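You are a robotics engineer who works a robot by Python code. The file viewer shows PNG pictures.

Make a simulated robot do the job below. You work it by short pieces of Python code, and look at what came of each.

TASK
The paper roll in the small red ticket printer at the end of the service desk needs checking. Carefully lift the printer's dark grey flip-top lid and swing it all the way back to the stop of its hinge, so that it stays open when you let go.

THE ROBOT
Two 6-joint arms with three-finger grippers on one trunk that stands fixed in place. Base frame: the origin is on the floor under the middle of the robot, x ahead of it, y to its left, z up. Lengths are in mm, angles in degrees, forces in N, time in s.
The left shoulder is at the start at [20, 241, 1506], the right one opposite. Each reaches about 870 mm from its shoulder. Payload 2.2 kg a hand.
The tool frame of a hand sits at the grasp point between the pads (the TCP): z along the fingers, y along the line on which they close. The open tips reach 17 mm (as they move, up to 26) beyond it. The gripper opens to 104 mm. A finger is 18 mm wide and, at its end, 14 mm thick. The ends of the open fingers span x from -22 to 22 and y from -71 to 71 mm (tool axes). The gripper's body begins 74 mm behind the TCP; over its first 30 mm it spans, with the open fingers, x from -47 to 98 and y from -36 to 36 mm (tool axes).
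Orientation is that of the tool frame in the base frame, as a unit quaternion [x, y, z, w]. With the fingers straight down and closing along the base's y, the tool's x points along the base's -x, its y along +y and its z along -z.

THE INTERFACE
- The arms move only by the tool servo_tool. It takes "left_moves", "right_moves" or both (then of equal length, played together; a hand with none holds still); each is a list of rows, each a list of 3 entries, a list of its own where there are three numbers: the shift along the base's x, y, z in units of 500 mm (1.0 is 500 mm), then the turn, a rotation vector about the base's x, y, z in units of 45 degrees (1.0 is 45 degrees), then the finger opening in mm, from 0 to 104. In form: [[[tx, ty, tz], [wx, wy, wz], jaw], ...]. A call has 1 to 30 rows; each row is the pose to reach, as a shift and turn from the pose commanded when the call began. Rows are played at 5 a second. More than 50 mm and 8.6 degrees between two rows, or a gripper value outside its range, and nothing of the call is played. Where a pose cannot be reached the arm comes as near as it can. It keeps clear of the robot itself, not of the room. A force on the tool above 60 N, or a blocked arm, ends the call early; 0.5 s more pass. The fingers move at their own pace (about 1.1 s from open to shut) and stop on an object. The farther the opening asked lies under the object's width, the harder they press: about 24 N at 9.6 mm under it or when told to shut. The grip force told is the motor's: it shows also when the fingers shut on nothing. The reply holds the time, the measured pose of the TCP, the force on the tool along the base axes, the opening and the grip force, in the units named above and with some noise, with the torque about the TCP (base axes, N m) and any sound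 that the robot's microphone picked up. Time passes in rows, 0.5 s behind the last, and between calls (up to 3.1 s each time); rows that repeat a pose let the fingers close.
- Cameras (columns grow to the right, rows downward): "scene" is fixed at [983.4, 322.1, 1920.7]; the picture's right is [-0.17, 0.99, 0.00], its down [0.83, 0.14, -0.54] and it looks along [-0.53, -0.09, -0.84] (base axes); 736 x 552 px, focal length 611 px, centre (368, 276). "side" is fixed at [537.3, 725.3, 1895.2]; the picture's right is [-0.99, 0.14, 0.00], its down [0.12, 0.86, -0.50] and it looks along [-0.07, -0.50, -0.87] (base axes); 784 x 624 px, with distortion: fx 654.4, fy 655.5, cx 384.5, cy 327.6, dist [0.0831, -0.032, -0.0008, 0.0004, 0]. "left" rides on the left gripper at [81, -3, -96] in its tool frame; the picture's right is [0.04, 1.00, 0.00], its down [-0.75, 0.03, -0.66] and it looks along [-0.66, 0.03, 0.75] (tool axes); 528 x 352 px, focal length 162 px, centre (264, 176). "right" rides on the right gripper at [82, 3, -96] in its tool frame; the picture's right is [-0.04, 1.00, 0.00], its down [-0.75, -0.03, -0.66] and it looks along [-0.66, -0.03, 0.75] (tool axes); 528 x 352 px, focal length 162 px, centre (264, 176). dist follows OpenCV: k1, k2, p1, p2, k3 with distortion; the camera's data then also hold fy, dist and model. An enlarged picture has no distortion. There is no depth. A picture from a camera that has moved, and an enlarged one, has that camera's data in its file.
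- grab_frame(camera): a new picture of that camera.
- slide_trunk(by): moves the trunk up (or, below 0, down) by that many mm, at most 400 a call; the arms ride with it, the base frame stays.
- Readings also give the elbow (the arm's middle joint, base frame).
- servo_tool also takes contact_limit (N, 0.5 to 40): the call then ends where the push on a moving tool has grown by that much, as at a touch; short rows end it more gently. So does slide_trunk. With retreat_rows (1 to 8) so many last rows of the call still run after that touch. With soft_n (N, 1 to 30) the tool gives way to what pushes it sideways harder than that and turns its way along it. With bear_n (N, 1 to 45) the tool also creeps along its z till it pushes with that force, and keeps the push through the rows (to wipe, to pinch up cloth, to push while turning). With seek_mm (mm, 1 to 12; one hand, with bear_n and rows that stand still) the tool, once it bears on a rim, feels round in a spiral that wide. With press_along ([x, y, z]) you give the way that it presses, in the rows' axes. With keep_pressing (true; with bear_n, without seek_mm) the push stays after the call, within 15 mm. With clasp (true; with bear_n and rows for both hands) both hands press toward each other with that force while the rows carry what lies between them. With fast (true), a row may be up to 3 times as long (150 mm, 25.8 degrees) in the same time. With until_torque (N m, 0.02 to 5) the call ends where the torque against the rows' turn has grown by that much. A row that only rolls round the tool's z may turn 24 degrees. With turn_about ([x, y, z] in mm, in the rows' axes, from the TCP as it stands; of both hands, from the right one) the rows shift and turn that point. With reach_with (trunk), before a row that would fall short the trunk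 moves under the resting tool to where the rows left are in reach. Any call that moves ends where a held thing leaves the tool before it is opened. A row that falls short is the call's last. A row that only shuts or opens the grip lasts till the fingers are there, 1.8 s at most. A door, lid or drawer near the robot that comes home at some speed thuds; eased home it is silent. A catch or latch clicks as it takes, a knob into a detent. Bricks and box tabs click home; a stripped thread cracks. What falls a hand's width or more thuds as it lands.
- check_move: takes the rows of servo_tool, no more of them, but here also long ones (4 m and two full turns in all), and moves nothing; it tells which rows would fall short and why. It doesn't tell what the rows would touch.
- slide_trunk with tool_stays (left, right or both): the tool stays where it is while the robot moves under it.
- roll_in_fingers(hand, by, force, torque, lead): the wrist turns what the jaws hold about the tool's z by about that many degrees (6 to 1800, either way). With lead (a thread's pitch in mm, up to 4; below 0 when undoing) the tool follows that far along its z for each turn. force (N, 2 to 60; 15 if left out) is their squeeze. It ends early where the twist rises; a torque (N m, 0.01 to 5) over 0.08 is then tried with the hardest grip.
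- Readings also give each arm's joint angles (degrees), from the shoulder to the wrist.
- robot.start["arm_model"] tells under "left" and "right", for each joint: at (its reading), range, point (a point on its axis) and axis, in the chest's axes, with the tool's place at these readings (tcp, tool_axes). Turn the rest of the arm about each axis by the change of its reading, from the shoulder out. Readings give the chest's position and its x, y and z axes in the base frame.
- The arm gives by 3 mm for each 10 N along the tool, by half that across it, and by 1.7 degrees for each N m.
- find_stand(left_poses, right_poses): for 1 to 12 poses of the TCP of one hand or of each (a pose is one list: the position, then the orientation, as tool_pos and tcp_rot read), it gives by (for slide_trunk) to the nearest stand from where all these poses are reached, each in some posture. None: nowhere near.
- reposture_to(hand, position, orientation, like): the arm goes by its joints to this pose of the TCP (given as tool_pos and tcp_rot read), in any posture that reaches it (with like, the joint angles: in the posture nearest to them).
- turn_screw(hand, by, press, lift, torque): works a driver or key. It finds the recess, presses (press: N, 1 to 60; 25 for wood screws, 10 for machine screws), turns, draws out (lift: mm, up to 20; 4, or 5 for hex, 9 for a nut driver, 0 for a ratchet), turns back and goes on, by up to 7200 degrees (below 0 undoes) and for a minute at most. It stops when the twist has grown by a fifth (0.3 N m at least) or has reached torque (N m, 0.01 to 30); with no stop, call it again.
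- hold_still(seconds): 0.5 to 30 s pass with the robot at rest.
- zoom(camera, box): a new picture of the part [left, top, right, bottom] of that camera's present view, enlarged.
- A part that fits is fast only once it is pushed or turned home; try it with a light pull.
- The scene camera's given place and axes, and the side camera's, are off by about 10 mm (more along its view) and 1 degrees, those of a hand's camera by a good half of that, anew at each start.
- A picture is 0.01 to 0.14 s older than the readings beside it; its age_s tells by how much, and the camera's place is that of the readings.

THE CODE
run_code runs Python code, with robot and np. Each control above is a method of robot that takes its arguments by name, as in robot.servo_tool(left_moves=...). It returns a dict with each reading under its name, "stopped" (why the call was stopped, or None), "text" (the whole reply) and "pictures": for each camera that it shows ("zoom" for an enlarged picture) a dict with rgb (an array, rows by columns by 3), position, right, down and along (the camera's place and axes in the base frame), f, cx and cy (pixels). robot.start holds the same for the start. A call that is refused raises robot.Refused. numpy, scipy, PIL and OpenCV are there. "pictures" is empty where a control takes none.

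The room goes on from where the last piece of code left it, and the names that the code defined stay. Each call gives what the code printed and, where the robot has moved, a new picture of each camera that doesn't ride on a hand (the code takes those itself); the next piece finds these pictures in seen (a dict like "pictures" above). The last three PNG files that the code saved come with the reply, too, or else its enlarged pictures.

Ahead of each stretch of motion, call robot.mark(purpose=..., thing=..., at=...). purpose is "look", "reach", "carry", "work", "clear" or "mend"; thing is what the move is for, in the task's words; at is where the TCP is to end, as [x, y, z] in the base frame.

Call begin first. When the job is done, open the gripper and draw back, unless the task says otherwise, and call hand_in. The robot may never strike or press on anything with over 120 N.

Request:
begin()

```text
The code runs in /workdir/runs/start0.
t: 0.0
left_tool_pos: [340.0, 445.3, 1311.6]
left_tcp_rot: [0.0, 1.0, 0.0, 0.0]
left_force: [-0.2, -0.6, 0.3]
left_torque: [0.04, -0.01, 0.0]
left_opening: 104.1
left_finger_force: 0.0
left_joint angles: [-3.3, 100.4, 0.0, 120.7, 97.3, -81.9, 30.5]
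left_elbow: [55.0, 580.1, 1566.2]
right_tool_pos: [514.7, -239.9, 1116.1]
right_tcp_rot: [0.001, 1.0, 0.0, 0.001]
right_force: [0.4, -0.1, -0.1]
right_torque: [0.0, -0.02, 0.0]
right_opening: 103.9
right_finger_force: 0.2
right_joint angles: [29.5, 0.0, 0.0, 85.8, 0.0, -115.2, 0.0]
right_elbow: [215.7, -240.6, 1220.4]
trunk travel left (down, up): [-698.0, 44.0]
chest position: [0.6, 0.8, 1506.4]
chest axes: [[1.0, 0.0, -0.0008], [0.0, 1.0, -0.0002], [0.0008, 0.0002, 1.0]]
at 0 s; pictures: scene, side
```

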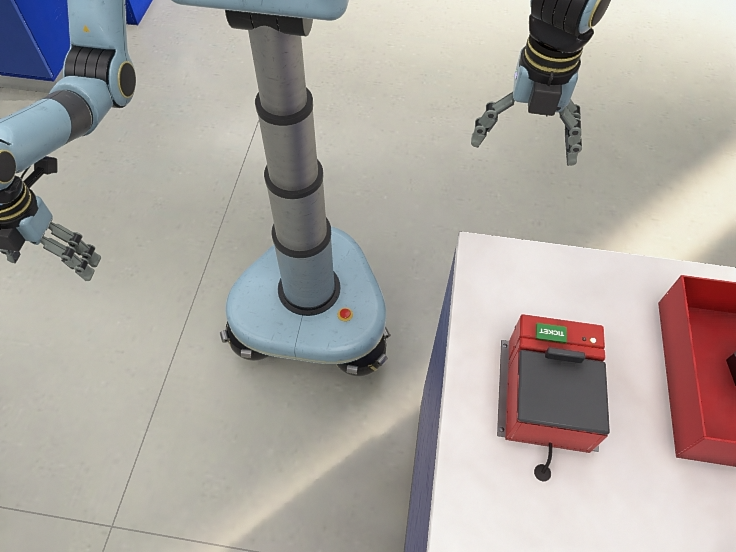

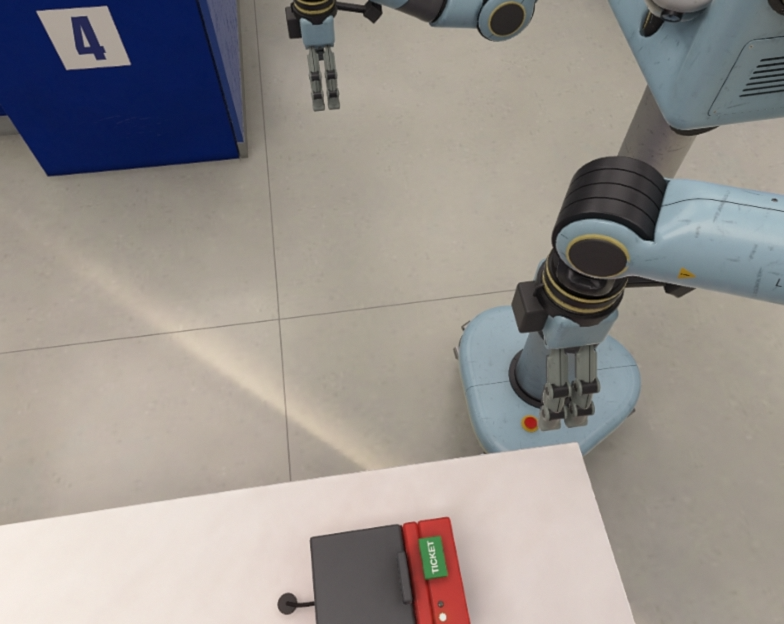

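```python
from PIL import Image
import json
print(robot.start.keys())
print(robot.start["arm_model"])
z1=robot.zoom(camera="scene",box=[470,290,650,490])
z2=robot.zoom(camera="side",box=[270,480,500,624])
l=robot.grab_frame(camera="left")
for n,r in (("z1",z1),("z2",z2),("l",l)):
    for k,p in r["pictures"].items():
        print(n,k,{a:(b if a!='rgb' else b.shape) for a,b in p.items()})
        Image.fromarray(p["rgb"]).save(n+".png")
```

```text
dict_keys(['stopped', 'text', 't', 'left_tool_pos', 'left_tcp_rot', 'left_force', 'left_torque', 'left_opening', 'left_finger_force', 'left_joint angles', 'left_elbow', 'right_tool_pos', 'right_tcp_rot', 'right_force', 'right_torque', 'right_opening', 'right_finger_force', 'right_joint angles', 'right_elbow', 'trunk travel left (down, up)', 'chest position', 'chest axes', 'pictures', 'arm_model'])
{'left': {'at': [-3.25, 100.36, 0.0, 120.74, 97.25, -81.89, 30.53], 'range': [[-66.0, 170.0], [-23.0, 147.0], [0.0, 0.0], [2.0, 144.0], [-164.0, 164.0], [-115.0, 115.0], [-172.0, 172.0]], 'point': [[19.5, 170.0, 0.3], [19.5, 240.9, 0.3], [20.6, 342.2, 18.8], [53.4, 578.5, 60.2], [155.6, 553.3, 49.8], [339.4, 444.9, 19.6], [339.4, 445.0, -35.4]], 'axis': [[0.0, -1.0, -0.0002], [0.9984, 0.0, -0.0564], [0.0, 0.0, 0.0], [-0.0555, 0.1799, -0.9821], [-0.8529, 0.5028, 0.1403], [-0.5079, -0.8614, -0.0006], [-0.0009, -0.0002, 1.0]], 'slides': [False, False, False, False, False, False, False], 'tcp': [339.6, 445.0, -192.6], 'tool_axes': [[-1.0, 0.0, -0.0009], [0.0, 1.0, 0.0002], [0.0009, 0.0002, -1.0]]}, 'right': {'at': [29.47, 0.0, 0.0, 85.76, 0.0, -115.17, 0.0], 'range': [[-66.0, 170.0], [-23.0, 147.0], [0.0, 0.0], [2.0, 144.0], [-164.0, 164.0], [-115.0, 115.0], [-172.0, 172.0]], 'point': [[19.5, -170.5, 0.2], [19.5, -241.4, 0.2], [70.2, -241.4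, -89.4], [214.9, -241.4, -283.6], [319.6, -241.4, -267.8], [514.4, -241.4, -176.0], [514.5, -241.4, -231.0]], 'axis': [[0.0, -1.0, -0.0002], [-0.8705, 0.0001, -0.4922], [0.0, 0.0, 0.0], [0.0, -1.0, -0.0002], [0.9045, -0.0001, 0.4265], [0.0, -1.0, -0.0001], [0.0014, 0.0001, -1.0]], 'slides': [False, False, False, False, False, False, False], 'tcp': [514.7, -241.4, -388.1], 'tool_axes': [[-1.0, 0.0, -0.0014], [0.0, 1.0, 0.0001], [0.0014, 0.0001, -1.0]]}}
z1 zoom {'position': array([ 983.4,  322.1, 1920.7]), 'right': array([-0.1656,  0.9862,  0.    ]), 'down': array([ 0.831 ,  0.1395, -0.5385]), 'along': array([-0.531 , -0.0892, -0.8427]), 'f': 1686.0, 'cx': -161.9, 'cy': -38.6, 'age_s': 0.05, 'rgb': (552, 736, 3)}
z2 zoom {'position': array([ 537.3,  725.3, 1895.2]), 'right': array([-0.9908,  0.1355,  0.    ]), 'down': array([ 0.1173,  0.858 , -0.5001]), 'along': array([-0.0678, -0.4954, -0.866 ]), 'f': 2244.7, 'cx': 390.4, 'cy': -444.9, 'age_s': 0.051, 'rgb': (630, 784, 3)}
l left {'position': array([ 259.3,  443. , 1409.7]), 'right': array([-4.030e-02,  9.992e-01,  9.000e-04]), 'down': array([0.7548, 0.0299, 0.6553]), 'along': array([ 0.6546,  0.0271, -0.7554]), 'f': 162.1, 'cx': 264.0, 'cy': 176.0, 'age_s': 0.015, 'rgb': (352, 528, 3)}
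at 0 s; pictures: z1.png, z2.png, l.png
```

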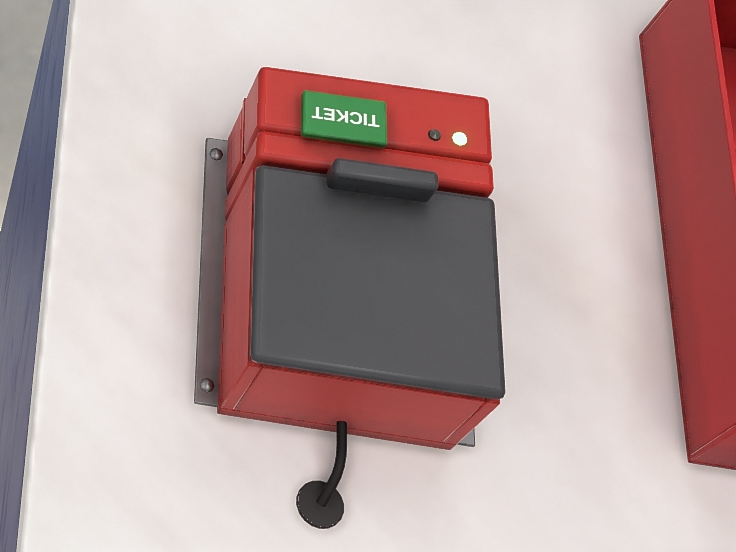

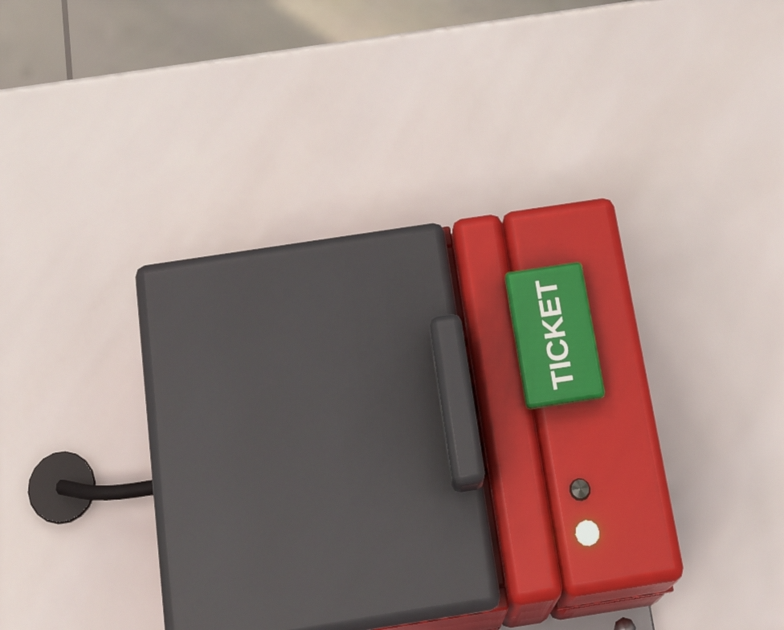

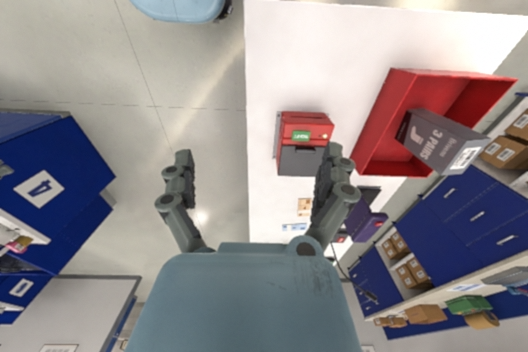

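```python
Z1=z1["pictures"]["zoom"];Z2=z2["pictures"]["zoom"];L0=l["pictures"]["left"]
def ray(p,u,v):
    d=p["along"]+p["right"]*(u-p["cx"])/p["f"]+p["down"]*(v-p["cy"])/p["f"]
    return np.array(p["position"],float),d/np.linalg.norm(d)
def tri(*obs):
    A=np.zeros((3,3));b=np.zeros(3);rs=[]
    for p,u,v in obs:
        o,d=ray(p,u,v);M=np.eye(3)-np.outer(d,d);A+=M;b+=M@o;rs.append((o,M))
    X=np.linalg.solve(A,b)
    return X.round(1),[round(float(np.linalg.norm(M@(X-o))),1) for o,M in rs]
def proj(p,X):
    d=np.array(X,float)-p["position"];z=d@p["along"]
    return np.array([p["cx"]+p["f"]*(d@p["right"])/z,p["cy"]+p["f"]*(d@p["down"])/z])
def onz(p,u,v,z):
    o,d=ray(p,u,v);return (o+d*(z-o[2])/d[2]).round(1)
print("led",tri((Z1,460,138.5),(Z2,587,532)))
print("btn",tri((Z1,434,134),(Z2,580,488)))
print("lid front right",tri((Z1,258,168),(Z2,440,226)))
print("lid back right",tri((Z1,252,358),(Z2,138,268)))
print("lid front left",tri((Z1,493,200),(Z2,497,600)))
print("body front right",tri((Z1,261,69),(Z2,610,200)))
print("body front left",tri((Z1,488,99),(Z2,681,573)))
print("ticket a",tri((Z1,304,91),(Z2,581,264)))
print("ticket b",tri((Z1,386,101),(Z2,604,396)))
print("ticket c",tri((Z1,386,143),(Z2,528,404)))
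print("ticket d",tri((Z1,302,133),(Z2,507,273)))
z3=robot.zoom(camera="scene",box=[510,305,630,395])
z4=robot.zoom(camera="side",box=[360,520,490,624])
z5=robot.zoom(camera="left",box=[255,100,360,185])
for n,r in (("z3",z3),("z4",z4),("z5",z5)):
    for k,p in r["pictures"].items():
        print(n,k,{a:(b if a!='rgb' else b.shape) for a,b in p.items()})
        Image.fromarray(p["rgb"]).save(n+".png")
```

```text
led (array([447.8, 630.1, 965.3]), [1.0, 1.0])
btn (array([447.5, 614.1, 965.3]), [1.2, 1.2])
lid front right (array([486.1, 506.7, 958.3]), [1.2, 1.2])
lid back right (array([610.6, 507. , 958.6]), [0.8, 0.8])
lid front left (array([486. , 649.1, 963.4]), [0.4, 0.4])
body front right (array([415. , 506. , 959.5]), [1.2, 1.2])
body front left (array([415. , 649. , 963.4]), [0.8, 0.8])
ticket a (array([432.5, 531.8, 969.4]), [1.3, 1.3])
ticket b (array([432.7, 582.9, 971.6]), [1.6, 1.6])
ticket c (array([462.9, 582.2, 972.5]), [1.2, 1.2])
ticket d (array([462.6, 531.2, 968.9]), [1.3, 1.3])
z3 zoom {'position': array([ 983.4,  322.1, 1920.7]), 'right': array([-0.1656,  0.9862,  0.    ]), 'down': array([ 0.831 ,  0.1395, -0.5385]), 'along': array([-0.531 , -0.0892, -0.8427]), 'f': 3746.7, 'cx': -870.9, 'cy': -177.9, 'age_s': 0.05, 'rgb': (552, 736, 3)}
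z4 zoom {'position': array([ 537.3,  725.3, 1895.2]), 'right': array([-0.9908,  0.1355,  0.    ]), 'down': array([ 0.1173,  0.858 , -0.5001]), 'along': array([-0.0678, -0.4954, -0.866 ]), 'f': 3979.3, 'cx': 148.1, 'cy': -1151.7, 'age_s': 0.051, 'rgb': (630, 784, 3)}
z5 zoom {'position': array([ 259.3,  443. , 1409.7]), 'right': array([-4.030e-02,  9.992e-01,  9.000e-04]), 'down': array([0.7548, 0.0299, 0.6553]), 'along': array([ 0.6546,  0.0271, -0.7554]), 'f': 671.4, 'cx': 83.9, 'cy': 314.7, 'age_s': 0.015, 'rgb': (352, 528, 3)}
at 0 s; pictures: z3.png, z4.png, z5.png
```

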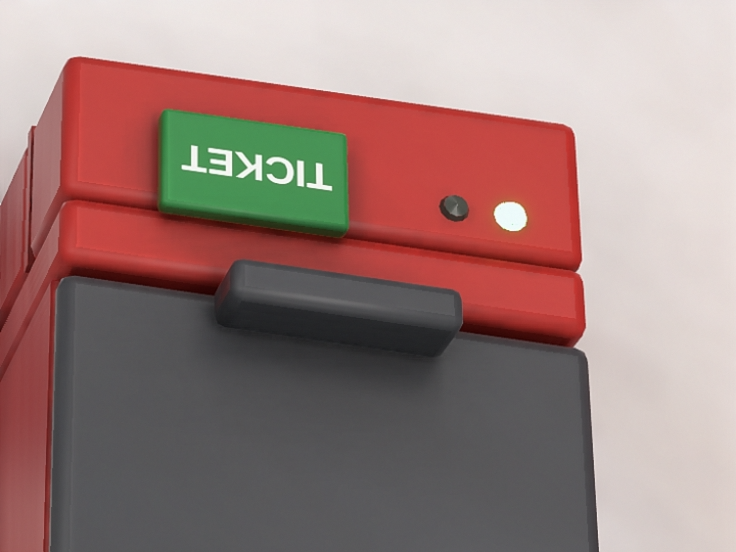

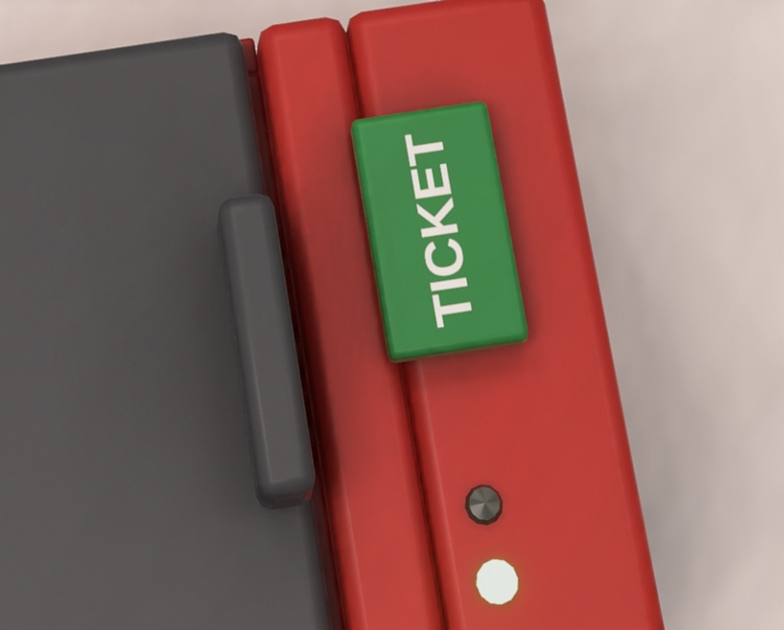

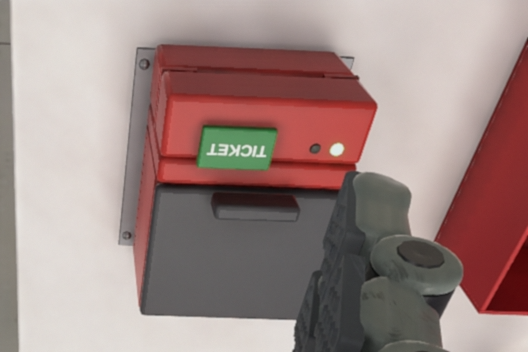

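```python
Z3=z3["pictures"]["zoom"];Z4=z4["pictures"]["zoom"];Z5=z5["pictures"]["zoom"]
print("led",tri((Z3,510,216),(Z4,497,581)),tri((Z3,510,216),(Z5,337,149)),tri((Z4,497,581),(Z5,337,149)))
print("btn",tri((Z3,454,207),(Z4,483,504)),tri((Z3,454,207),(Z5,315,148.5)),tri((Z4,483,504),(Z5,315,148.5)))
print("h FR",tri((Z3,236,262),(Z4,271,197)))
print("h FL",tri((Z3,460,291),(Z4,311,484)))
print("h BL",tri((Z3,458,317),(Z4,262,490)))
print("h BR",tri((Z3,229,287),(Z4,223,202)))
print("grommet",tri((Z1,320,504),(Z2,61,487)))
S=robot.start["pictures"]["scene"]
for k,(u,v) in dict(a=(216,321),b=(440,357)).items(): print(k,onz(Z3,u,v,961))
print(tri((Z1,216,154),(Z5,144,63)),tri((Z1,207,385),(Z5,126,236)))
print(tri((Z1,252,358),(Z5,141,314)),tri((Z1,258,168),(Z5,157,187)))
za=robot.zoom(camera="scene",box=[490,390,620,470])
zb=robot.zoom(camera="scene",box=[440,60,620,190])
zc=robot.zoom(camera="side",box=[490,300,660,450])
for n,r in (("za",za),("zb",zb),("zc",zc)):
    for k,p in r["pictures"].items():
        Image.fromarray(p["rgb"]).save(n+".png")
```

```text
led (array([447.6, 630.1, 964.5]), [1.1, 1.1]) (array([463.9, 620.7, 995.6]), [1.3, 1.3]) (array([457.3, 627.8, 997.2]), [8.7, 8.7])
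btn (array([447.8, 614.4, 965.1]), [1.2, 1.2]) (array([463.9, 605.5, 996. ]), [1.4, 1.4]) (array([457.4, 612.7, 997.7]), [8.6, 8.6])
h FR (array([485.3, 548.5, 984.2]), [0.7, 0.7])
h FL (array([485.8, 608.4, 987.3]), [0.9, 0.9])
h BL (array([495.7, 607.7, 989.5]), [1.9, 1.9])
h BR (array([495. , 547.3, 985.6]), [2.1, 2.1])
grommet (array([658.8, 571.1, 858.2]), [0.7, 0.7])
a [491.8 548.2 961. ]
b [492.6 609.9 961. ]
(array([447.5, 493.2, 896.7]), [3.7, 3.7]) (array([607.5, 494. , 895. ]), [2.4, 2.4])
(array([621.5, 503.1, 988.2]), [2.3, 2.3]) (array([501.1, 502.6, 989.2]), [2.6, 2.6])
at 0 s; pictures: za.png, zb.png, zc.png
```

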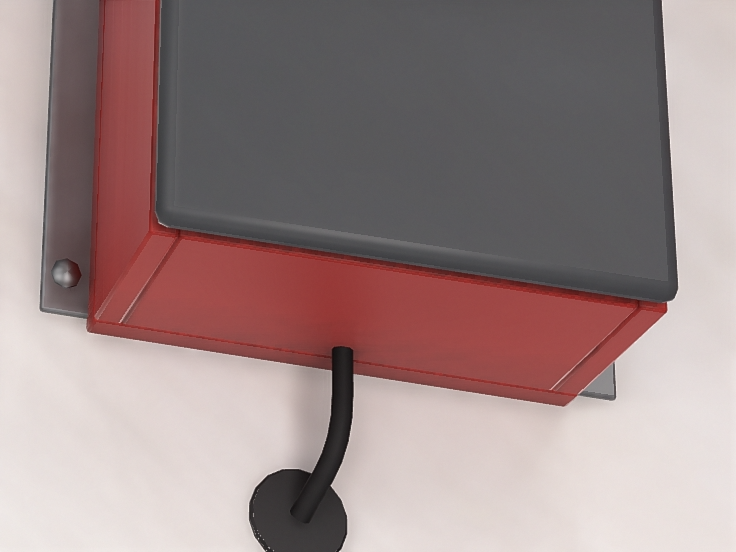

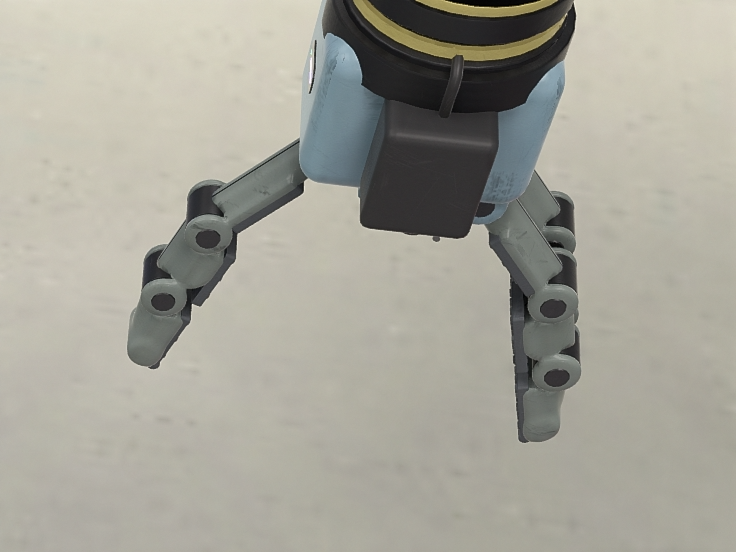

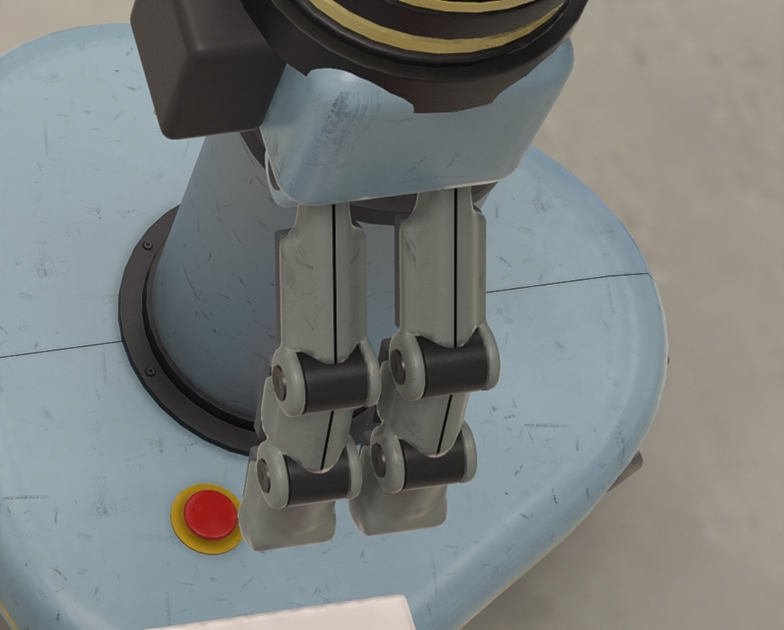

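```python
from scipy.spatial.transform import Rotation as R
from scipy.optimize import least_squares
M=robot.start["arm_model"]["left"]
def fk(q,chest=np.array([0.6,0.8,1506.4])):
    Rm=np.eye(3);t=np.zeros(3);pts=[]
    for i in range(7):
        p=np.array(M["point"][i]);a=np.array(M["axis"][i])
        pts.append(Rm@p+t+chest)
        if np.linalg.norm(a)<.5: continue
        Ri=R.from_rotvec(a/np.linalg.norm(a)*np.radians(q[i]-M["at"][i])).as_matrix()
        t=t+Rm@(p-Ri@p);Rm=Rm@Ri
    return Rm@np.array(M["tcp"])+t+chest,Rm@np.array(M["tool_axes"]).T,pts
idx=[0,1,3,4,5,6]
lo=np.array([M["range"][i][0] for i in idx]);hi=np.array([M["range"][i][1] for i in idx])
def ik(P,Rt,q0,dz):
    ch=np.array([0.6,0.8,1506.4+dz])
    def f(x):
        q=np.zeros(7);q[idx]=x
        p,r,_=fk(q,ch)
        return np.r_[p-P,200*R.from_matrix(r@Rt.T).as_rotvec()]
    s=least_squares(f,np.clip(np.array(q0)[idx],lo+1e-3,hi-1e-3),bounds=(lo,hi))
    q=np.zeros(7);q[idx]=s.x
    return q,np.linalg.norm(s.fun),fk(q,ch)[2]
def Rtool(al,ph):
    c,s=np.cos(np.radians(ph)),np.sin(np.radians(ph))
    R0=np.array([[0,-c,-s],[-1,0,0],[0,s,-c]]).T
    return R.from_euler('y',al,degrees=True).as_matrix()@R0
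H=np.array([614,0,972.])
def pose(al,ph,H=H,g=np.array([-117,562,20.]),tip=16):
    Rt=Rtool(al,ph)
    return H+R.from_euler('y',al,degrees=True).apply(g)-tip*Rt[:,2],Rt
np.set_printoptions(suppress=True,precision=1,linewidth=160)
for dz in (-200,-280,-350):
    print(dz);q=robot.start["left_joint angles"]
    for al,ph in [(0,35),(15,40),(30,50),(45,60),(60,70),(75,82),(90,92),(100,95),(110,97),(120,97)]:
        P,Rt=pose(al,ph);q,e,pts=ik(P,Rt,q,dz)
        print(al,ph,P,q,round(e,1),"elbow",pts[3],"wrist",pts[5],round(np.linalg.norm(pts[5]-pts[1])))
```

```text
-200
0 35 [ 497.   552.8 1005.1] [-57.4 147.    0.   88.8  96.  -42.3 130. ] 20.0 elbow [ 278.9  428.6 1436.3] wrist [ 475.6  448.9 1186.9] 515
15 40 [ 509.3  551.7 1033.4] [-55.2 147.    0.   85.4 103.8 -50.1 112.3] 55.0 elbow [ 273.7  428.6 1446.1] wrist [ 490.9  458.9 1215.4] 526
30 50 [ 527.8  549.7 1056.7] [-53.5 147.    0.   86.7  96.2 -55.9 104.7] 97.4 elbow [ 269.5  428.6 1453.5] wrist [ 489.3  455.  1224.8] 522
45 60 [ 551.1  548.1 1074.5] [-52.9 147.    0.   90.   82.  -60.2  98.2] 132.6 elbow [ 268.   428.6 1456.1] wrist [ 479.5  445.3 1218.8] 510
60 70 [ 577.6  547.  1086.1] [-54.4 147.    0.   93.4  63.3 -65.1  90.7] 154.3 elbow [ 271.7  428.6 1449.6] wrist [ 465.   435.1 1196.9] 497
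75 82 [ 605.2  546.2 1090.8] [-58.  147.    0.   94.5  44.2 -70.   80.2] 155.9 elbow [ 280.3  428.6 1433.3] wrist [ 452.5  431.5 1165.7] 493
90 92 [ 633.4  546.  1089. ] [-60.8 147.    0.   92.5  33.  -68.6  67. ] 149.0 elbow [ 286.1  428.7 1420.7] wrist [ 453.6  437.9 1150.3] 501
100 95 [ 652.6  546.1 1084. ] [-61.8 147.    0.   90.1  29.9 -64.7  57.8] 151.3 elbow [ 288.   428.7 1416.1] wrist [ 460.   445.  1148.9] 510
110 97 [ 671.   546.1 1075.8] [-62.8 147.    0.   87.5  28.2 -60.   48.9] 156.3 elbow [ 289.9  428.7 1411.4] wrist [ 467.2  452.8 1148.2] 519
120 97 [ 688.1  546.1 1064.3] [-64.  147.    0.   84.7  27.5 -55.8  40. ] 167.1 elbow [ 292.2  428.7 1405.4] wrist [ 473.8  461.  1146.1] 529
-280
0 35 [ 497.   552.8 1005.1] [-47.  147.    0.   91.  100.8 -50.4 122.6] 12.8 elbow [ 251.4  428.6 1400.7] wrist [ 482.9  442.1 1182.8] 506
15 40 [ 509.3  551.7 1033.4] [-45.7 147.    0.   87.1 106.  -57.8 106.8] 50.0 elbow [ 247.2  428.6 1406.2] wrist [ 495.1  453.9 1208.2] 521
30 50 [ 527.8  549.7 1056.7] [-44.5 147.    0.   88.5  97.5 -62.8  99.3] 92.9 elbow [ 243.5  428.6 1410.7] wrist [ 491.6  449.7 1212.4] 515
45 60 [ 551.1  548.1 1074.5] [-44.4 147.    0.   92.2  82.5 -66.4  92.5] 127.3 elbow [ 243.1  428.6 1411.2] wrist [ 481.1  438.7 1200.1] 502
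60 70 [ 577.6  547.  1086.1] [-46.4 147.    0.   95.8  63.6 -70.8  84.4] 146.7 elbow [ 249.3  428.6 1403.4] wrist [ 468.1  427.8 1172.2] 488
75 82 [ 605.2  546.2 1090.8] [-50.1 147.    0.   97.   45.4 -74.4  73.2] 145.7 elbow [ 260.3  428.6 1388.1] wrist [ 459.1  424.1 1139.6] 483
90 92 [ 633.4  546.  1089. ] [-52.6 147.    0.   95.2  35.  -71.8  59.8] 137.6 elbow [ 267.   428.6 1377.6] wrist [ 461.8  429.7 1125.9] 490
100 95 [ 652.6  546.1 1084. ] [-53.5 147.    0.   92.9  32.3 -67.6  50.6] 139.9 elbow [ 269.6  428.6 1373.4] wrist [ 468.1  436.4 1124.7] 499
110 97 [ 671.   546.1 1075.8] [-54.6 147.    0.   90.5  30.9 -62.9  41.5] 144.9 elbow [ 272.2  428.6 1368.8] wrist [ 475.   443.8 1124. ] 508
120 97 [ 688.1  546.1 1064.3] [-56.  147.    0.   87.9  30.4 -58.8  32.5] 155.4 elbow [ 275.6  428.6 1362.6] wrist [ 481.5  451.7 1121. ] 518
-350
0 35 [ 497.   552.8 1005.1] [-38.4 147.    0.   91.3 105.  -56.7 115.7] 12.0 elbow [ 222.7  428.6 1363.4] wrist [ 483.5  441.2 1181.4] 505
15 40 [ 509.3  551.7 1033.4] [-37.7 147.    0.   87.2 108.  -63.8 101.4] 51.2 elbow [ 220.3  428.6 1365.7] wrist [ 492.9  453.6 1203.5] 520
30 50 [ 527.8  549.7 1056.7] [-36.9 147.    0.   89.   98.3 -67.9  94. ] 94.2 elbow [ 217.4  428.6 1368.5] wrist [ 488.2  448.2 1202.5] 514
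45 60 [ 551.1  548.1 1074.5] [-37.2 147.    0.   93.2  82.3 -70.9  87.1] 127.3 elbow [ 218.2  428.6 1367.7] wrist [ 478.   435.5 1184. ] 498
60 70 [ 577.6  547.  1086.1] [-39.6 147.    0.   97.   63.  -74.7  78.4] 144.3 elbow [ 226.9  428.6 1359.2] wrist [ 467.5  424.  1150.9] 483
75 82 [ 605.2  546.2 1090.8] [-43.3 147.    0.   98.2  45.7 -77.2  66.8] 140.7 elbow [ 239.5  428.6 1345.5] wrist [ 462.2  420.4 1118.3] 478
90 92 [ 633.4  546.  1089. ] [-45.5 147.    0.   96.5  36.2 -73.3  53.4] 131.8 elbow [ 246.6  428.6 1336.9] wrist [ 466.2  425.5 1106.6] 485
100 95 [ 652.6  546.1 1084. ] [-46.5 147.    0.   94.4  33.8 -68.9  44.1] 134.0 elbow [ 249.7  428.6 1332.9] wrist [ 472.5  431.9 1105.7] 493
110 97 [ 671.   546.1 1075.8] [-47.6 147.    0.   92.1  32.7 -64.2  35.1] 139.0 elbow [ 253.   428.6 1328.5] wrist [ 479.2  439.  1104.9] 502
120 97 [ 688.1  546.1 1064.3] [-49.1 147.    0.   89.6  32.3 -60.3  26.1] 149.2 elbow [ 257.5  428.6 1322.3] wrist [ 485.6  446.5 1101. ] 512
at 0 s; pictures: none, as the robot has not moved
```

```python
rng=np.random.default_rng(0)
def allik(P,Rt,dz,n=40):
    out=[]
    for _ in range(n):
        q0=np.zeros(7);q0[idx]=rng.uniform(lo,hi)
        q,e,pts=ik(P,Rt,q0,dz)
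        if e<1 and not any(np.abs(q-o).max()<2 for o in out): out.append(q)
    return out
for dz in (-200,-280,-350):
    P,Rt=pose(0,35)
    sols=allik(P,Rt,dz,20);print(dz,sols)
    for q in sols:
      if q[1]>90: continue
      for al,ph in [(0,35),(15,40),(30,50),(45,60),(60,70),(75,82),(90,92),(100,95),(110,97),(120,97)]:
        P,Rt=pose(al,ph);q,e,pts=ik(P,Rt,q,dz)
        print(al,ph,P,q,round(e,1),"elbow",pts[3],"wrist",pts[5],round(np.linalg.norm(pts[5]-pts[1])))
for q4 in (2,10,15,20,30,40):
    _,_,pts=fk([0,0,0,q4,0,0,0]);print(q4,np.linalg.norm(pts[5]-pts[1]))
for z in (860,890):
    print([onz(S,u,v,z) for u,v in ((460,232),(736,267),(428,552),(682,276),(659,303),(677,457))])
```

```text
-200 [array([  31. ,   28.1,    0. ,   84.8,  -10.7, -109.8,   72.1])]
0 35 [ 497.   552.8 1005.1] [  31.    28.1    0.    84.8  -10.7 -109.8   72.1] 0.0 elbow [ 202.   403.3 1062.8] wrist [ 497.1  431.  1178.9] 529
15 40 [ 509.3  551.7 1033.4] [  41.4   21.6    0.    71.7  -28.9 -114.    57.4] 0.0 elbow [ 254.   368.  1087.5] wrist [ 551.5  415.3 1190.4] 571
30 50 [ 527.8  549.7 1056.7] [  48.7   15.6    0.    57.3  -48.8 -110.7   46.1] 0.0 elbow [ 288.6  334.2 1111.7] wrist [ 596.1  387.2 1174.8] 609
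45 60 [ 551.1  548.1 1074.5] [  54.9   11.8    0.    42.1  -63.6 -105.1   38.5] 0.0 elbow [ 312.4  312.  1138.4] wrist [ 626.1  364.4 1149.5] 638
60 70 [ 577.6  547.  1086.1] [ 60.1   9.6   0.   27.3 -75.  -98.5  32.2] 0.0 elbow [ 328.8  298.6 1164.7] wrist [ 640.4  347.6 1122.3] 656
75 82 [ 605.2  546.2 1090.8] [ 57.5   8.5   0.   28.4 -83.3 -90.1  18.7] 0.0 elbow [ 322.7  292.6 1150. ] wrist [ 633.7  336.  1098.4] 655
90 92 [ 633.4  546.  1089. ] [ 54.3   8.5   0.   32.8 -85.5 -80.9   2.6] 0.0 elbow [ 313.7  292.3 1133.6] wrist [ 626.1  333.9 1089. ] 650
100 95 [ 652.6  546.1 1084. ] [ 59.2   8.3   0.   22.9 -86.5 -77.4  -2.4] 0.0 elbow [ 327.5  291.  1159.1] wrist [ 634.5  334.7 1087.2] 659
110 97 [ 671.   546.1 1075.8] [ 65.3   8.2   0.   10.6 -87.6 -73.8  -6.2] 6.0 elbow [ 341.6  290.5 1192.8] wrist [ 638.6  335.5 1087.5] 663
120 97 [ 688.1  546.1 1064.3] [ 65.3   8.2   0.   10.6 -86.1 -71.1 -16.5] 20.2 elbow [ 341.5  290.6 1192.5] wrist [ 638.3  335.8 1086.9] 663
-280 []
-350 []
2 660.9679192140802
10 662.8027534437978
15 662.312236799515
20 660.562959901077
30 653.3039097125568
40 641.0811205916872
[array([170.9, 387.1, 860. ]), array([166.4, 961. , 860. ]), array([815.6, 391.1, 860. ]), array([207.9, 847.9, 860. ]), array([281.8, 795.5, 860. ]), array([593.4, 799.4, 860. ])]
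[array([193.9, 385.3, 890. ]), array([189.5, 942.9, 890. ]), array([820.3, 389.2, 890. ]), array([229.8, 833. , 890. ]), array([301.6, 782.1, 890. ]), array([604.4, 785.9, 890. ])]
at 0 s; pictures: none, as the robot has not moved
```

```python
for dz in (-260,-300,-340):
  for ph0 in (40,45,50):
      print("dz",dz,"ph0",ph0)
      q=np.array([31,28,0,85,-10,-110,72.])
      for al,ph in [(0,ph0),(8,ph0+4),(15,ph0+11),(30,ph0+24),(45,80),(60,88),(90,92),(110,95),(120,97)]:
        P,Rt=pose(al,ph,H=np.array([617,0,980.]));q,e,pts=ik(P,Rt,q,dz)
        print("  ",al,ph,q,round(e,1),"elbow",pts[3],round(np.linalg.norm(pts[5]-pts[1])))
P,Rt=pose(115,70)
print(robot.find_stand(left_poses=[list(P)+list(R.from_matrix(Rt).as_quat())])["text"])
P,Rt=pose(108,90)
print(robot.find_stand(left_poses=[list(P)+list(R.from_matrix(Rt).as_quat())])["text"])
```

```text
dz -260 ph0 40
   0 40 [  35.8   27.     0.    88.5  -18.8 -115.    65.6] 1.3 elbow [ 223.8  397.7 1016.7] 515
   8 44 [  40.3   22.8    0.    82.4  -30.9 -115.    56.4] 5.4 elbow [ 247.9  374.7 1025. ] 537
   15 51 [  42.6   19.1    0.    78.2  -43.  -113.7   48.8] 0.0 elbow [ 262.1  353.8 1028.6] 551
   30 64 [  45.3   13.8    0.    69.6  -62.  -106.5   36.2] 0.0 elbow [ 278.4  323.7 1033.9] 577
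   45 80 [ 42.7  11.2   0.   67.8 -75.5 -94.9  24.1] 0.0 elbow [ 271.   308.5 1020.2] 582
   60 88 [ 43.4  10.5   0.   64.9 -80.  -87.5  11.3] 0.0 elbow [ 274.3  304.4 1022.7] 590
   90 92 [ 54.5   9.    0.   44.6 -83.3 -81.6  -9.5] 0.0 elbow [ 313.9  295.4 1074.9] 634
   110 95 [ 69.7   8.1   0.   13.4 -86.9 -77.2 -13.4] 0.0 elbow [ 349.3  290.2 1157.2] 663
   120 97 [ 70.9   8.2   0.   10.6 -85.6 -73.7 -22.1] 8.5 elbow [ 351.1  290.5 1164.3] 663
dz -260 ph0 45
   0 45 [  34.5   24.9    0.    89.3  -25.5 -113.    64.4] 0.0 elbow [ 221.8  386.2 1007.6] 513
   8 49 [  38.7   21.3    0.    83.7  -36.1 -113.5   55.5] 0.0 elbow [ 244.   366.3 1016.4] 532
   15 56 [  40.4   17.7    0.    79.6  -47.8 -110.6   48.4] 0.0 elbow [ 255.3  346.3 1017.7] 546
   30 69 [  42.4   13.2    0.    72.1  -65.2 -103.1   36.1] 0.0 elbow [ 267.9  320.1 1020.5] 570
   45 80 [ 42.7  11.2   0.   67.8 -75.5 -94.9  24.1] 0.0 elbow [ 271.   308.5 1020.2] 582
   60 88 [ 43.4  10.5   0.   64.9 -80.  -87.5  11.3] 0.0 elbow [ 274.3  304.4 1022.7] 590
   90 92 [ 54.5   9.    0.   44.6 -83.3 -81.6  -9.5] 0.0 elbow [ 313.9  295.4 1074.9] 634
   110 95 [ 69.7   8.1   0.   13.4 -86.9 -77.2 -13.4] 0.0 elbow [ 349.3  290.2 1157.2] 663
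   120 97 [ 70.9   8.2   0.   10.6 -85.6 -73.7 -22.1] 8.5 elbow [ 351.1  290.5 1164.3] 663
dz -260 ph0 50
   0 50 [  33.1   22.8    0.    89.6  -32.  -110.3   63.6] 0.0 elbow [218.7 374.7 998.5] 511
   8 54 [  36.9   19.7    0.    84.5  -41.6 -110.5   55.1] 0.0 elbow [ 238.6  357.1 1006.6] 530
   15 61 [  38.3   16.5    0.    80.6  -52.4 -107.3   48.5] 0.0 elbow [ 247.9  339.3 1007.3] 543
   30 74 [ 39.5  12.7   0.   74.2 -68.3 -99.5  36.3] 0.0 elbow [ 256.8  317.3 1008. ] 563
   45 80 [ 42.7  11.2   0.   67.8 -75.5 -94.9  24.1] 0.0 elbow [ 271.   308.5 1020.2] 582
   60 88 [ 43.4  10.5   0.   64.9 -80.  -87.5  11.3] 0.0 elbow [ 274.3  304.4 1022.7] 590
   90 92 [ 54.5   9.    0.   44.6 -83.3 -81.6  -9.5] 0.0 elbow [ 313.9  295.4 1074.9] 634
   110 95 [ 69.7   8.1   0.   13.4 -86.9 -77.2 -13.4] 0.0 elbow [ 349.3  290.2 1157.2] 663
   120 97 [ 70.9   8.2   0.   10.6 -85.6 -73.7 -22.1] 8.5 elbow [ 351.1  290.5 1164.3] 663
dz -300 ph0 40
   0 40 [  38.7   27.1    0.    89.4  -21.2 -115.    62.3] 16.6 elbow [235.  398.3 987.6] 512
   8 44 [  43.5   22.6    0.    82.9  -34.2 -115.    52.6] 18.2 elbow [260.3 373.3 997.7] 535
   15 51 [  45.9   19.2    0.    79.3  -45.5 -115.    44.4] 5.3 elbow [ 274.2  354.4 1003.1] 547
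   30 64 [  48.3   14.1    0.    71.6  -63.4 -108.1   31.2] 0.0 elbow [ 288.9  325.5 1008.1] 571
   45 80 [ 45.2  11.6   0.   70.8 -75.8 -95.7  18.7] 0.0 elbow [280.2 310.6 991.6] 574
   60 88 [ 45.7  10.9   0.   68.2 -79.7 -88.    5.8] 0.0 elbow [282.6 306.5 993.1] 581
   90 92 [ 55.9   9.3   0.   49.2 -82.4 -82.  -15.5] 0.0 elbow [ 317.7  297.  1042.2] 626
   110 95 [ 65.5   8.4   0.   29.  -83.7 -78.1 -25.1] 0.0 elbow [ 341.8  292.  1094. ] 654
   120 97 [ 74.3   8.2   0.   10.6 -85.4 -75.1 -25.5] 2.6 elbow [ 355.4  290.5 1143.9] 663
dz -300 ph0 45
   0 45 [  37.9   25.2    0.    90.5  -27.3 -115.    60.6] 6.6 elbow [235.2 387.9 980.6] 508
   8 49 [  42.1   21.4    0.    84.9  -38.4 -115.    51.3] 6.3 elbow [256.9 367.  990.1] 528
   15 56 [  43.9   18.1    0.    81.2  -49.3 -113.1   43.7] 0.0 elbow [268.2 348.5 992.8] 541
   30 69 [  45.3   13.6    0.    74.4  -66.3 -104.6   30.9] 0.0 elbow [278.7 322.2 993.7] 563
   45 80 [ 45.2  11.6   0.   70.8 -75.8 -95.7  18.7] 0.0 elbow [280.2 310.6 991.6] 574
   60 88 [ 45.7  10.9   0.   68.2 -79.7 -88.    5.8] 0.0 elbow [282.6 306.5 993.1] 581
   90 92 [ 55.9   9.3   0.   49.2 -82.4 -82.  -15.5] 0.0 elbow [ 317.7  297.  1042.2] 626
   110 95 [ 65.5   8.4   0.   29.  -83.7 -78.1 -25.1] 0.0 elbow [ 341.8  292.  1094. ] 654
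   120 97 [ 74.3   8.2   0.   10.6 -85.4 -75.1 -25.5] 2.6 elbow [ 355.4  290.5 1143.9] 663
dz -300 ph0 50
   0 50 [  36.9   23.4    0.    91.3  -33.  -113.8   59.3] 0.0 elbow [233.5 378.1 973.1] 505
   8 54 [  40.5   20.1    0.    86.2  -42.9 -113.4   50.4] 0.0 elbow [252.5 359.8 981.5] 524
   15 61 [  41.5   17.     0.    82.6  -53.6 -109.6   43.6] 0.0 elbow [260.7 341.8 981.3] 536
   30 74 [  42.3   13.1    0.    76.9  -69.  -100.8   31. ] 0.0 elbow [267.6 319.7 980.1] 555
   45 80 [ 45.2  11.6   0.   70.8 -75.8 -95.7  18.7] 0.0 elbow [280.2 310.6 991.6] 574
   60 88 [ 45.7  10.9   0.   68.2 -79.7 -88.    5.8] 0.0 elbow [282.6 306.5 993.1] 581
   90 92 [ 55.9   9.3   0.   49.2 -82.4 -82.  -15.5] 0.0 elbow [ 317.7  297.  1042.2] 626
   110 95 [ 65.5   8.4   0.   29.  -83.7 -78.1 -25.1] 0.0 elbow [ 341.8  292.  1094. ] 654
   120 97 [ 74.3   8.2   0.   10.6 -85.4 -75.1 -25.5] 2.6 elbow [ 355.4  290.5 1143.9] 663
dz -340 ph0 40
   0 40 [  42.5   26.7    0.    89.4  -24.8 -115.    58.4] 29.9 elbow [249.7 395.7 961.1] 512
   8 44 [  47.3   22.1    0.    82.7  -38.  -115.    48.5] 28.8 elbow [274.6 370.6 973.4] 536
   15 51 [  49.5   18.9    0.    79.5  -48.6 -115.    40.2] 13.6 elbow [286.8 353.  979.1] 547
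   30 64 [  51.9   14.3    0.    72.7  -65.  -109.3   26.5] 0.0 elbow [300.6 326.5 985.4] 568
   45 80 [ 48.3  11.8   0.   72.7 -76.3 -96.2  13.7] 0.0 elbow [291.2 312.1 966. ] 568
   60 88 [ 48.6  11.1   0.   70.4 -79.5 -88.3   0.7] 0.0 elbow [292.8 308.  966.7] 575
   90 92 [ 58.2   9.5   0.   52.1 -81.8 -82.3 -20.7] 0.0 elbow [ 323.9  298.1 1014.2] 620
   110 95 [ 66.3   8.6   0.   34.6 -82.4 -78.6 -31.6] 0.0 elbow [ 343.2  293.1 1058.6] 648
   120 97 [ 73.    8.3   0.   20.2 -83.1 -76.4 -34.2] 0.0 elbow [ 353.8  291.2 1096.7] 660
dz -340 ph0 45
   0 45 [  41.5   24.8    0.    90.8  -30.7 -115.    56.6] 19.0 elbow [249.4 385.7 953.6] 507
   8 49 [  45.7   21.1    0.    85.1  -41.8 -115.    47.1] 16.2 elbow [270.6 365.  964.9] 528
   15 56 [  47.9   18.3    0.    81.9  -51.3 -115.    39. ] 0.0 elbow [282.2 349.5 970.8] 539
   30 69 [  48.7   13.8    0.    75.8  -67.5 -105.6   26. ] 0.0 elbow [290.8 323.5 969.9] 558
   45 80 [ 48.3  11.8   0.   72.7 -76.3 -96.2  13.7] 0.0 elbow [291.2 312.1 966. ] 568
   60 88 [ 48.6  11.1   0.   70.4 -79.5 -88.3   0.7] 0.0 elbow [292.8 308.  966.7] 575
   90 92 [ 58.2   9.5   0.   52.1 -81.8 -82.3 -20.7] 0.0 elbow [ 323.9  298.1 1014.2] 620
   110 95 [ 66.3   8.6   0.   34.6 -82.4 -78.6 -31.6] 0.0 elbow [ 343.2  293.1 1058.6] 648
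   120 97 [ 73.    8.3   0.   20.2 -83.1 -76.4 -34.2] 0.0 elbow [ 353.8  291.2 1096.7] 660
dz -340 ph0 50
   0 50 [  40.6   23.4    0.    92.   -35.5 -115.    55.1] 7.0 elbow [248.3 377.9 947.4] 503
   8 54 [  44.4   20.2    0.    87.   -45.1 -115.    45.9] 3.0 elbow [267.1 360.4 957.9] 521
   15 61 [  45.4   17.2    0.    83.7  -55.2 -111.4   38.7] 0.0 elbow [274.9 343.3 958.2] 532
   30 74 [  45.6   13.4    0.    78.7  -69.9 -101.8   26. ] 0.0 elbow [280.1 321.4 955.1] 549
   45 80 [ 48.3  11.8   0.   72.7 -76.3 -96.2  13.7] 0.0 elbow [291.2 312.1 966. ] 568
   60 88 [ 48.6  11.1   0.   70.4 -79.5 -88.3   0.7] 0.0 elbow [292.8 308.  966.7] 575
   90 92 [ 58.2   9.5   0.   52.1 -81.8 -82.3 -20.7] 0.0 elbow [ 323.9  298.1 1014.2] 620
   110 95 [ 66.3   8.6   0.   34.6 -82.4 -78.6 -31.6] 0.0 elbow [ 343.2  293.1 1058.6] 648
   120 97 [ 73.    8.3   0.   20.2 -83.1 -76.4 -34.2] 0.0 elbow [ 353.8  291.2 1096.7] 660
by: None
by: -600.0
at 0 s; pictures: scene, side
```

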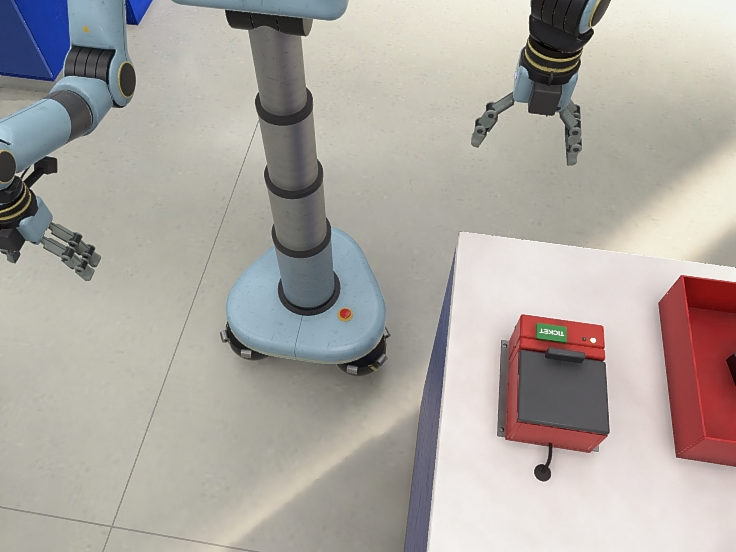

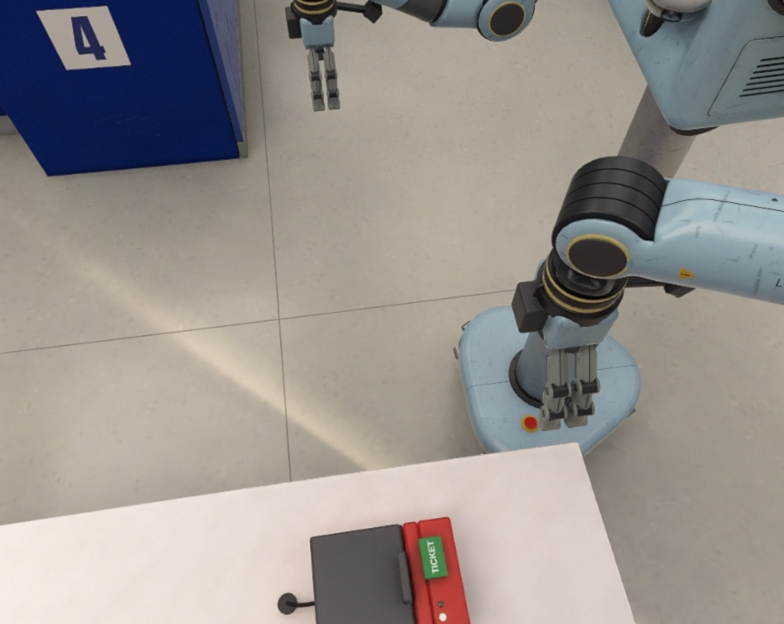

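```python
Pp=np.array([495,535,1352.]);Rp=Rtool(0,57)
qp,e,pts=ik(Pp,Rp,[34,24,0,89,-28,-111,64],0);print(qp,e,pts[3])
q0=np.array(robot.start["left_joint angles"])
for s in np.linspace(0,1,6):
    p,r,pts=fk(q0+(qp-q0)*s);print(p,r[:,2],pts[3])
def show(r):
    for k in ("stopped","t","left_tool_pos","left_tcp_rot","left_force","left_torque","left_opening","left_finger_force","left_joint angles","left_elbow","chest position"):
        print(k,r.get(k))
def snap(cam,box=None,name=None):
    p=(robot.grab_frame(camera=cam)["pictures"][cam] if box is None else robot.zoom(camera=cam,box=[int(b) for b in box])["pictures"]["zoom"])
    if name: Image.fromarray(p["rgb"]).save(name+".png")
    return p
if e<0.5:
    robot.mark(purpose="reach",thing="printer's flip-top lid",at=[495,535,1082])
    r=robot.reposture_to(hand="left",position=Pp.tolist(),orientation=R.from_matrix(Rp).as_quat().tolist(),like=qp.tolist())
    print(r["text"])
    A0=snap("left",None,"A0")
    c=proj(A0,[515,575,975]);print(c)
    A1=snap("left",[c[0]-66,min(c[1]-44,352-88),c[0]+66,min(c[1]+44,352)],"A1") if c[1]>44 else snap("left",[c[0]-75,0,c[0]+75,100],"A1")
```

```text
[  38.2   19.6    0.    95.2  -44.8 -113.5   52.6] 2.624535573343548e-13 [ 244.2  356.6 1271.6]
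[ 340.   446.  1313.7] [-0.  0. -1.] [  54.1  579.3 1566.8]
[ 406.9  520.2 1312.9] [ 0.3  0.2 -0.9] [  53.5  583.2 1475. ]
[ 453.8  577.6 1318.5] [ 0.4  0.4 -0.8] [  79.3  560.1 1389. ]
[ 479.7  604.8 1323.5] [ 0.4  0.6 -0.7] [ 126.5  511.8 1321.1]
[ 491.7  591.2 1330.9] [ 0.2  0.8 -0.6] [ 185.6  442.1 1280.5]
[ 495.  535. 1352.] [ 0.   0.8 -0.5] [ 244.2  356.6 1271.6]
Traceback (most recent call last):
  File "code7", line 16, in <module>
    r=robot.reposture_to(hand="left",position=Pp.tolist(),orientation=R.from_matrix(Rp).as_quat().tolist(),like=qp.tolist())
Refused: it found no way there; nothing moved
at 0 s; pictures: scene, side
```

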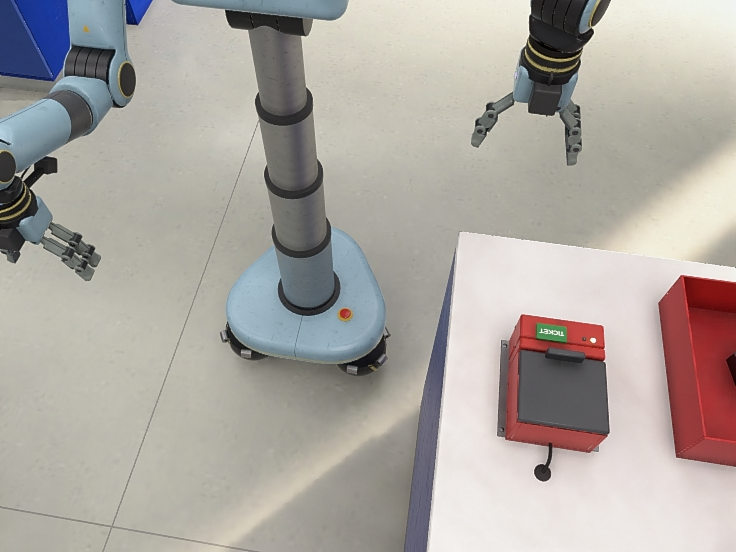

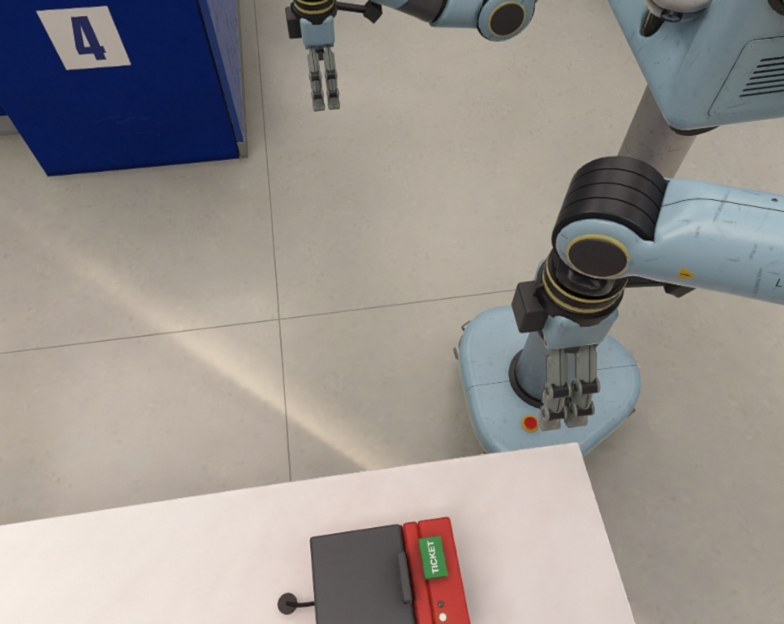

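```python
Pc=np.array(robot.start["left_tool_pos"]);Rc=R.from_quat(robot.start["left_tcp_rot"]).as_matrix()
def row(P,Rt,jaw):
    return [((np.array(P)-Pc)/500).tolist(),(np.degrees(R.from_matrix(Rt@Rc.T).as_rotvec())/45).tolist(),float(jaw)]
for P,ph in (([495,535,1352],57),([495,535,1352],65),([495,535,1352],75),([495,550,1275],48),([495,550,1220],45)):
    print(P,ph,robot.check_move(left_moves=[row(P,Rtool(0,ph),104)])["text"]);print()
rows=[]
for s in np.linspace(0,1,21)[1:]:
    p,r_,pts=fk(q0+(qp-q0)*s);rows.append(row(p,r_,104))
print(robot.check_move(left_moves=rows)["text"])
```

```text
[495, 535, 1352] 57 left hand would fall short: row 1 (row 1: joint 2 at its end (1 is at the shoulder); short by 56.0 mm and 32.0 degrees; another posture of the arm reaches the last pose; with reach_with the robot looks for a place from which the rows are in reach)

[495, 535, 1352] 65 left hand would fall short: row 1 (row 1: joint 2 at its end (1 is at the shoulder); short by 65.0 mm and 38.0 degrees; another posture of the arm reaches the last pose; with reach_with the robot looks for a place from which the rows are in reach)

[495, 535, 1352] 75 left hand would fall short: row 1 (row 1: joint 2 at its end (1 is at the shoulder); short by 71.0 mm and 43.0 degrees; another posture of the arm reaches the last pose; with reach_with the robot looks for a place from which the rows are in reach)

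[495, 550, 1275] 48 left hand would fall short: row 1 (row 1: joint 2 at its end (1 is at the shoulder); short by 43.0 mm and 23.0 degrees; another posture of the arm reaches the last pose; with reach_with the robot looks for a place from which the rows are in reach)

[495, 550, 1220] 45 left hand would fall short: row 1 (row 1: joint 2 at its end (1 is at the shoulder); short by 47.0 mm and 22.0 degrees; another posture of the arm reaches the last pose; with reach_with the robot looks for a place from which the rows are in reach)

every row is in reach
at 0 s; pictures: scene, side
```

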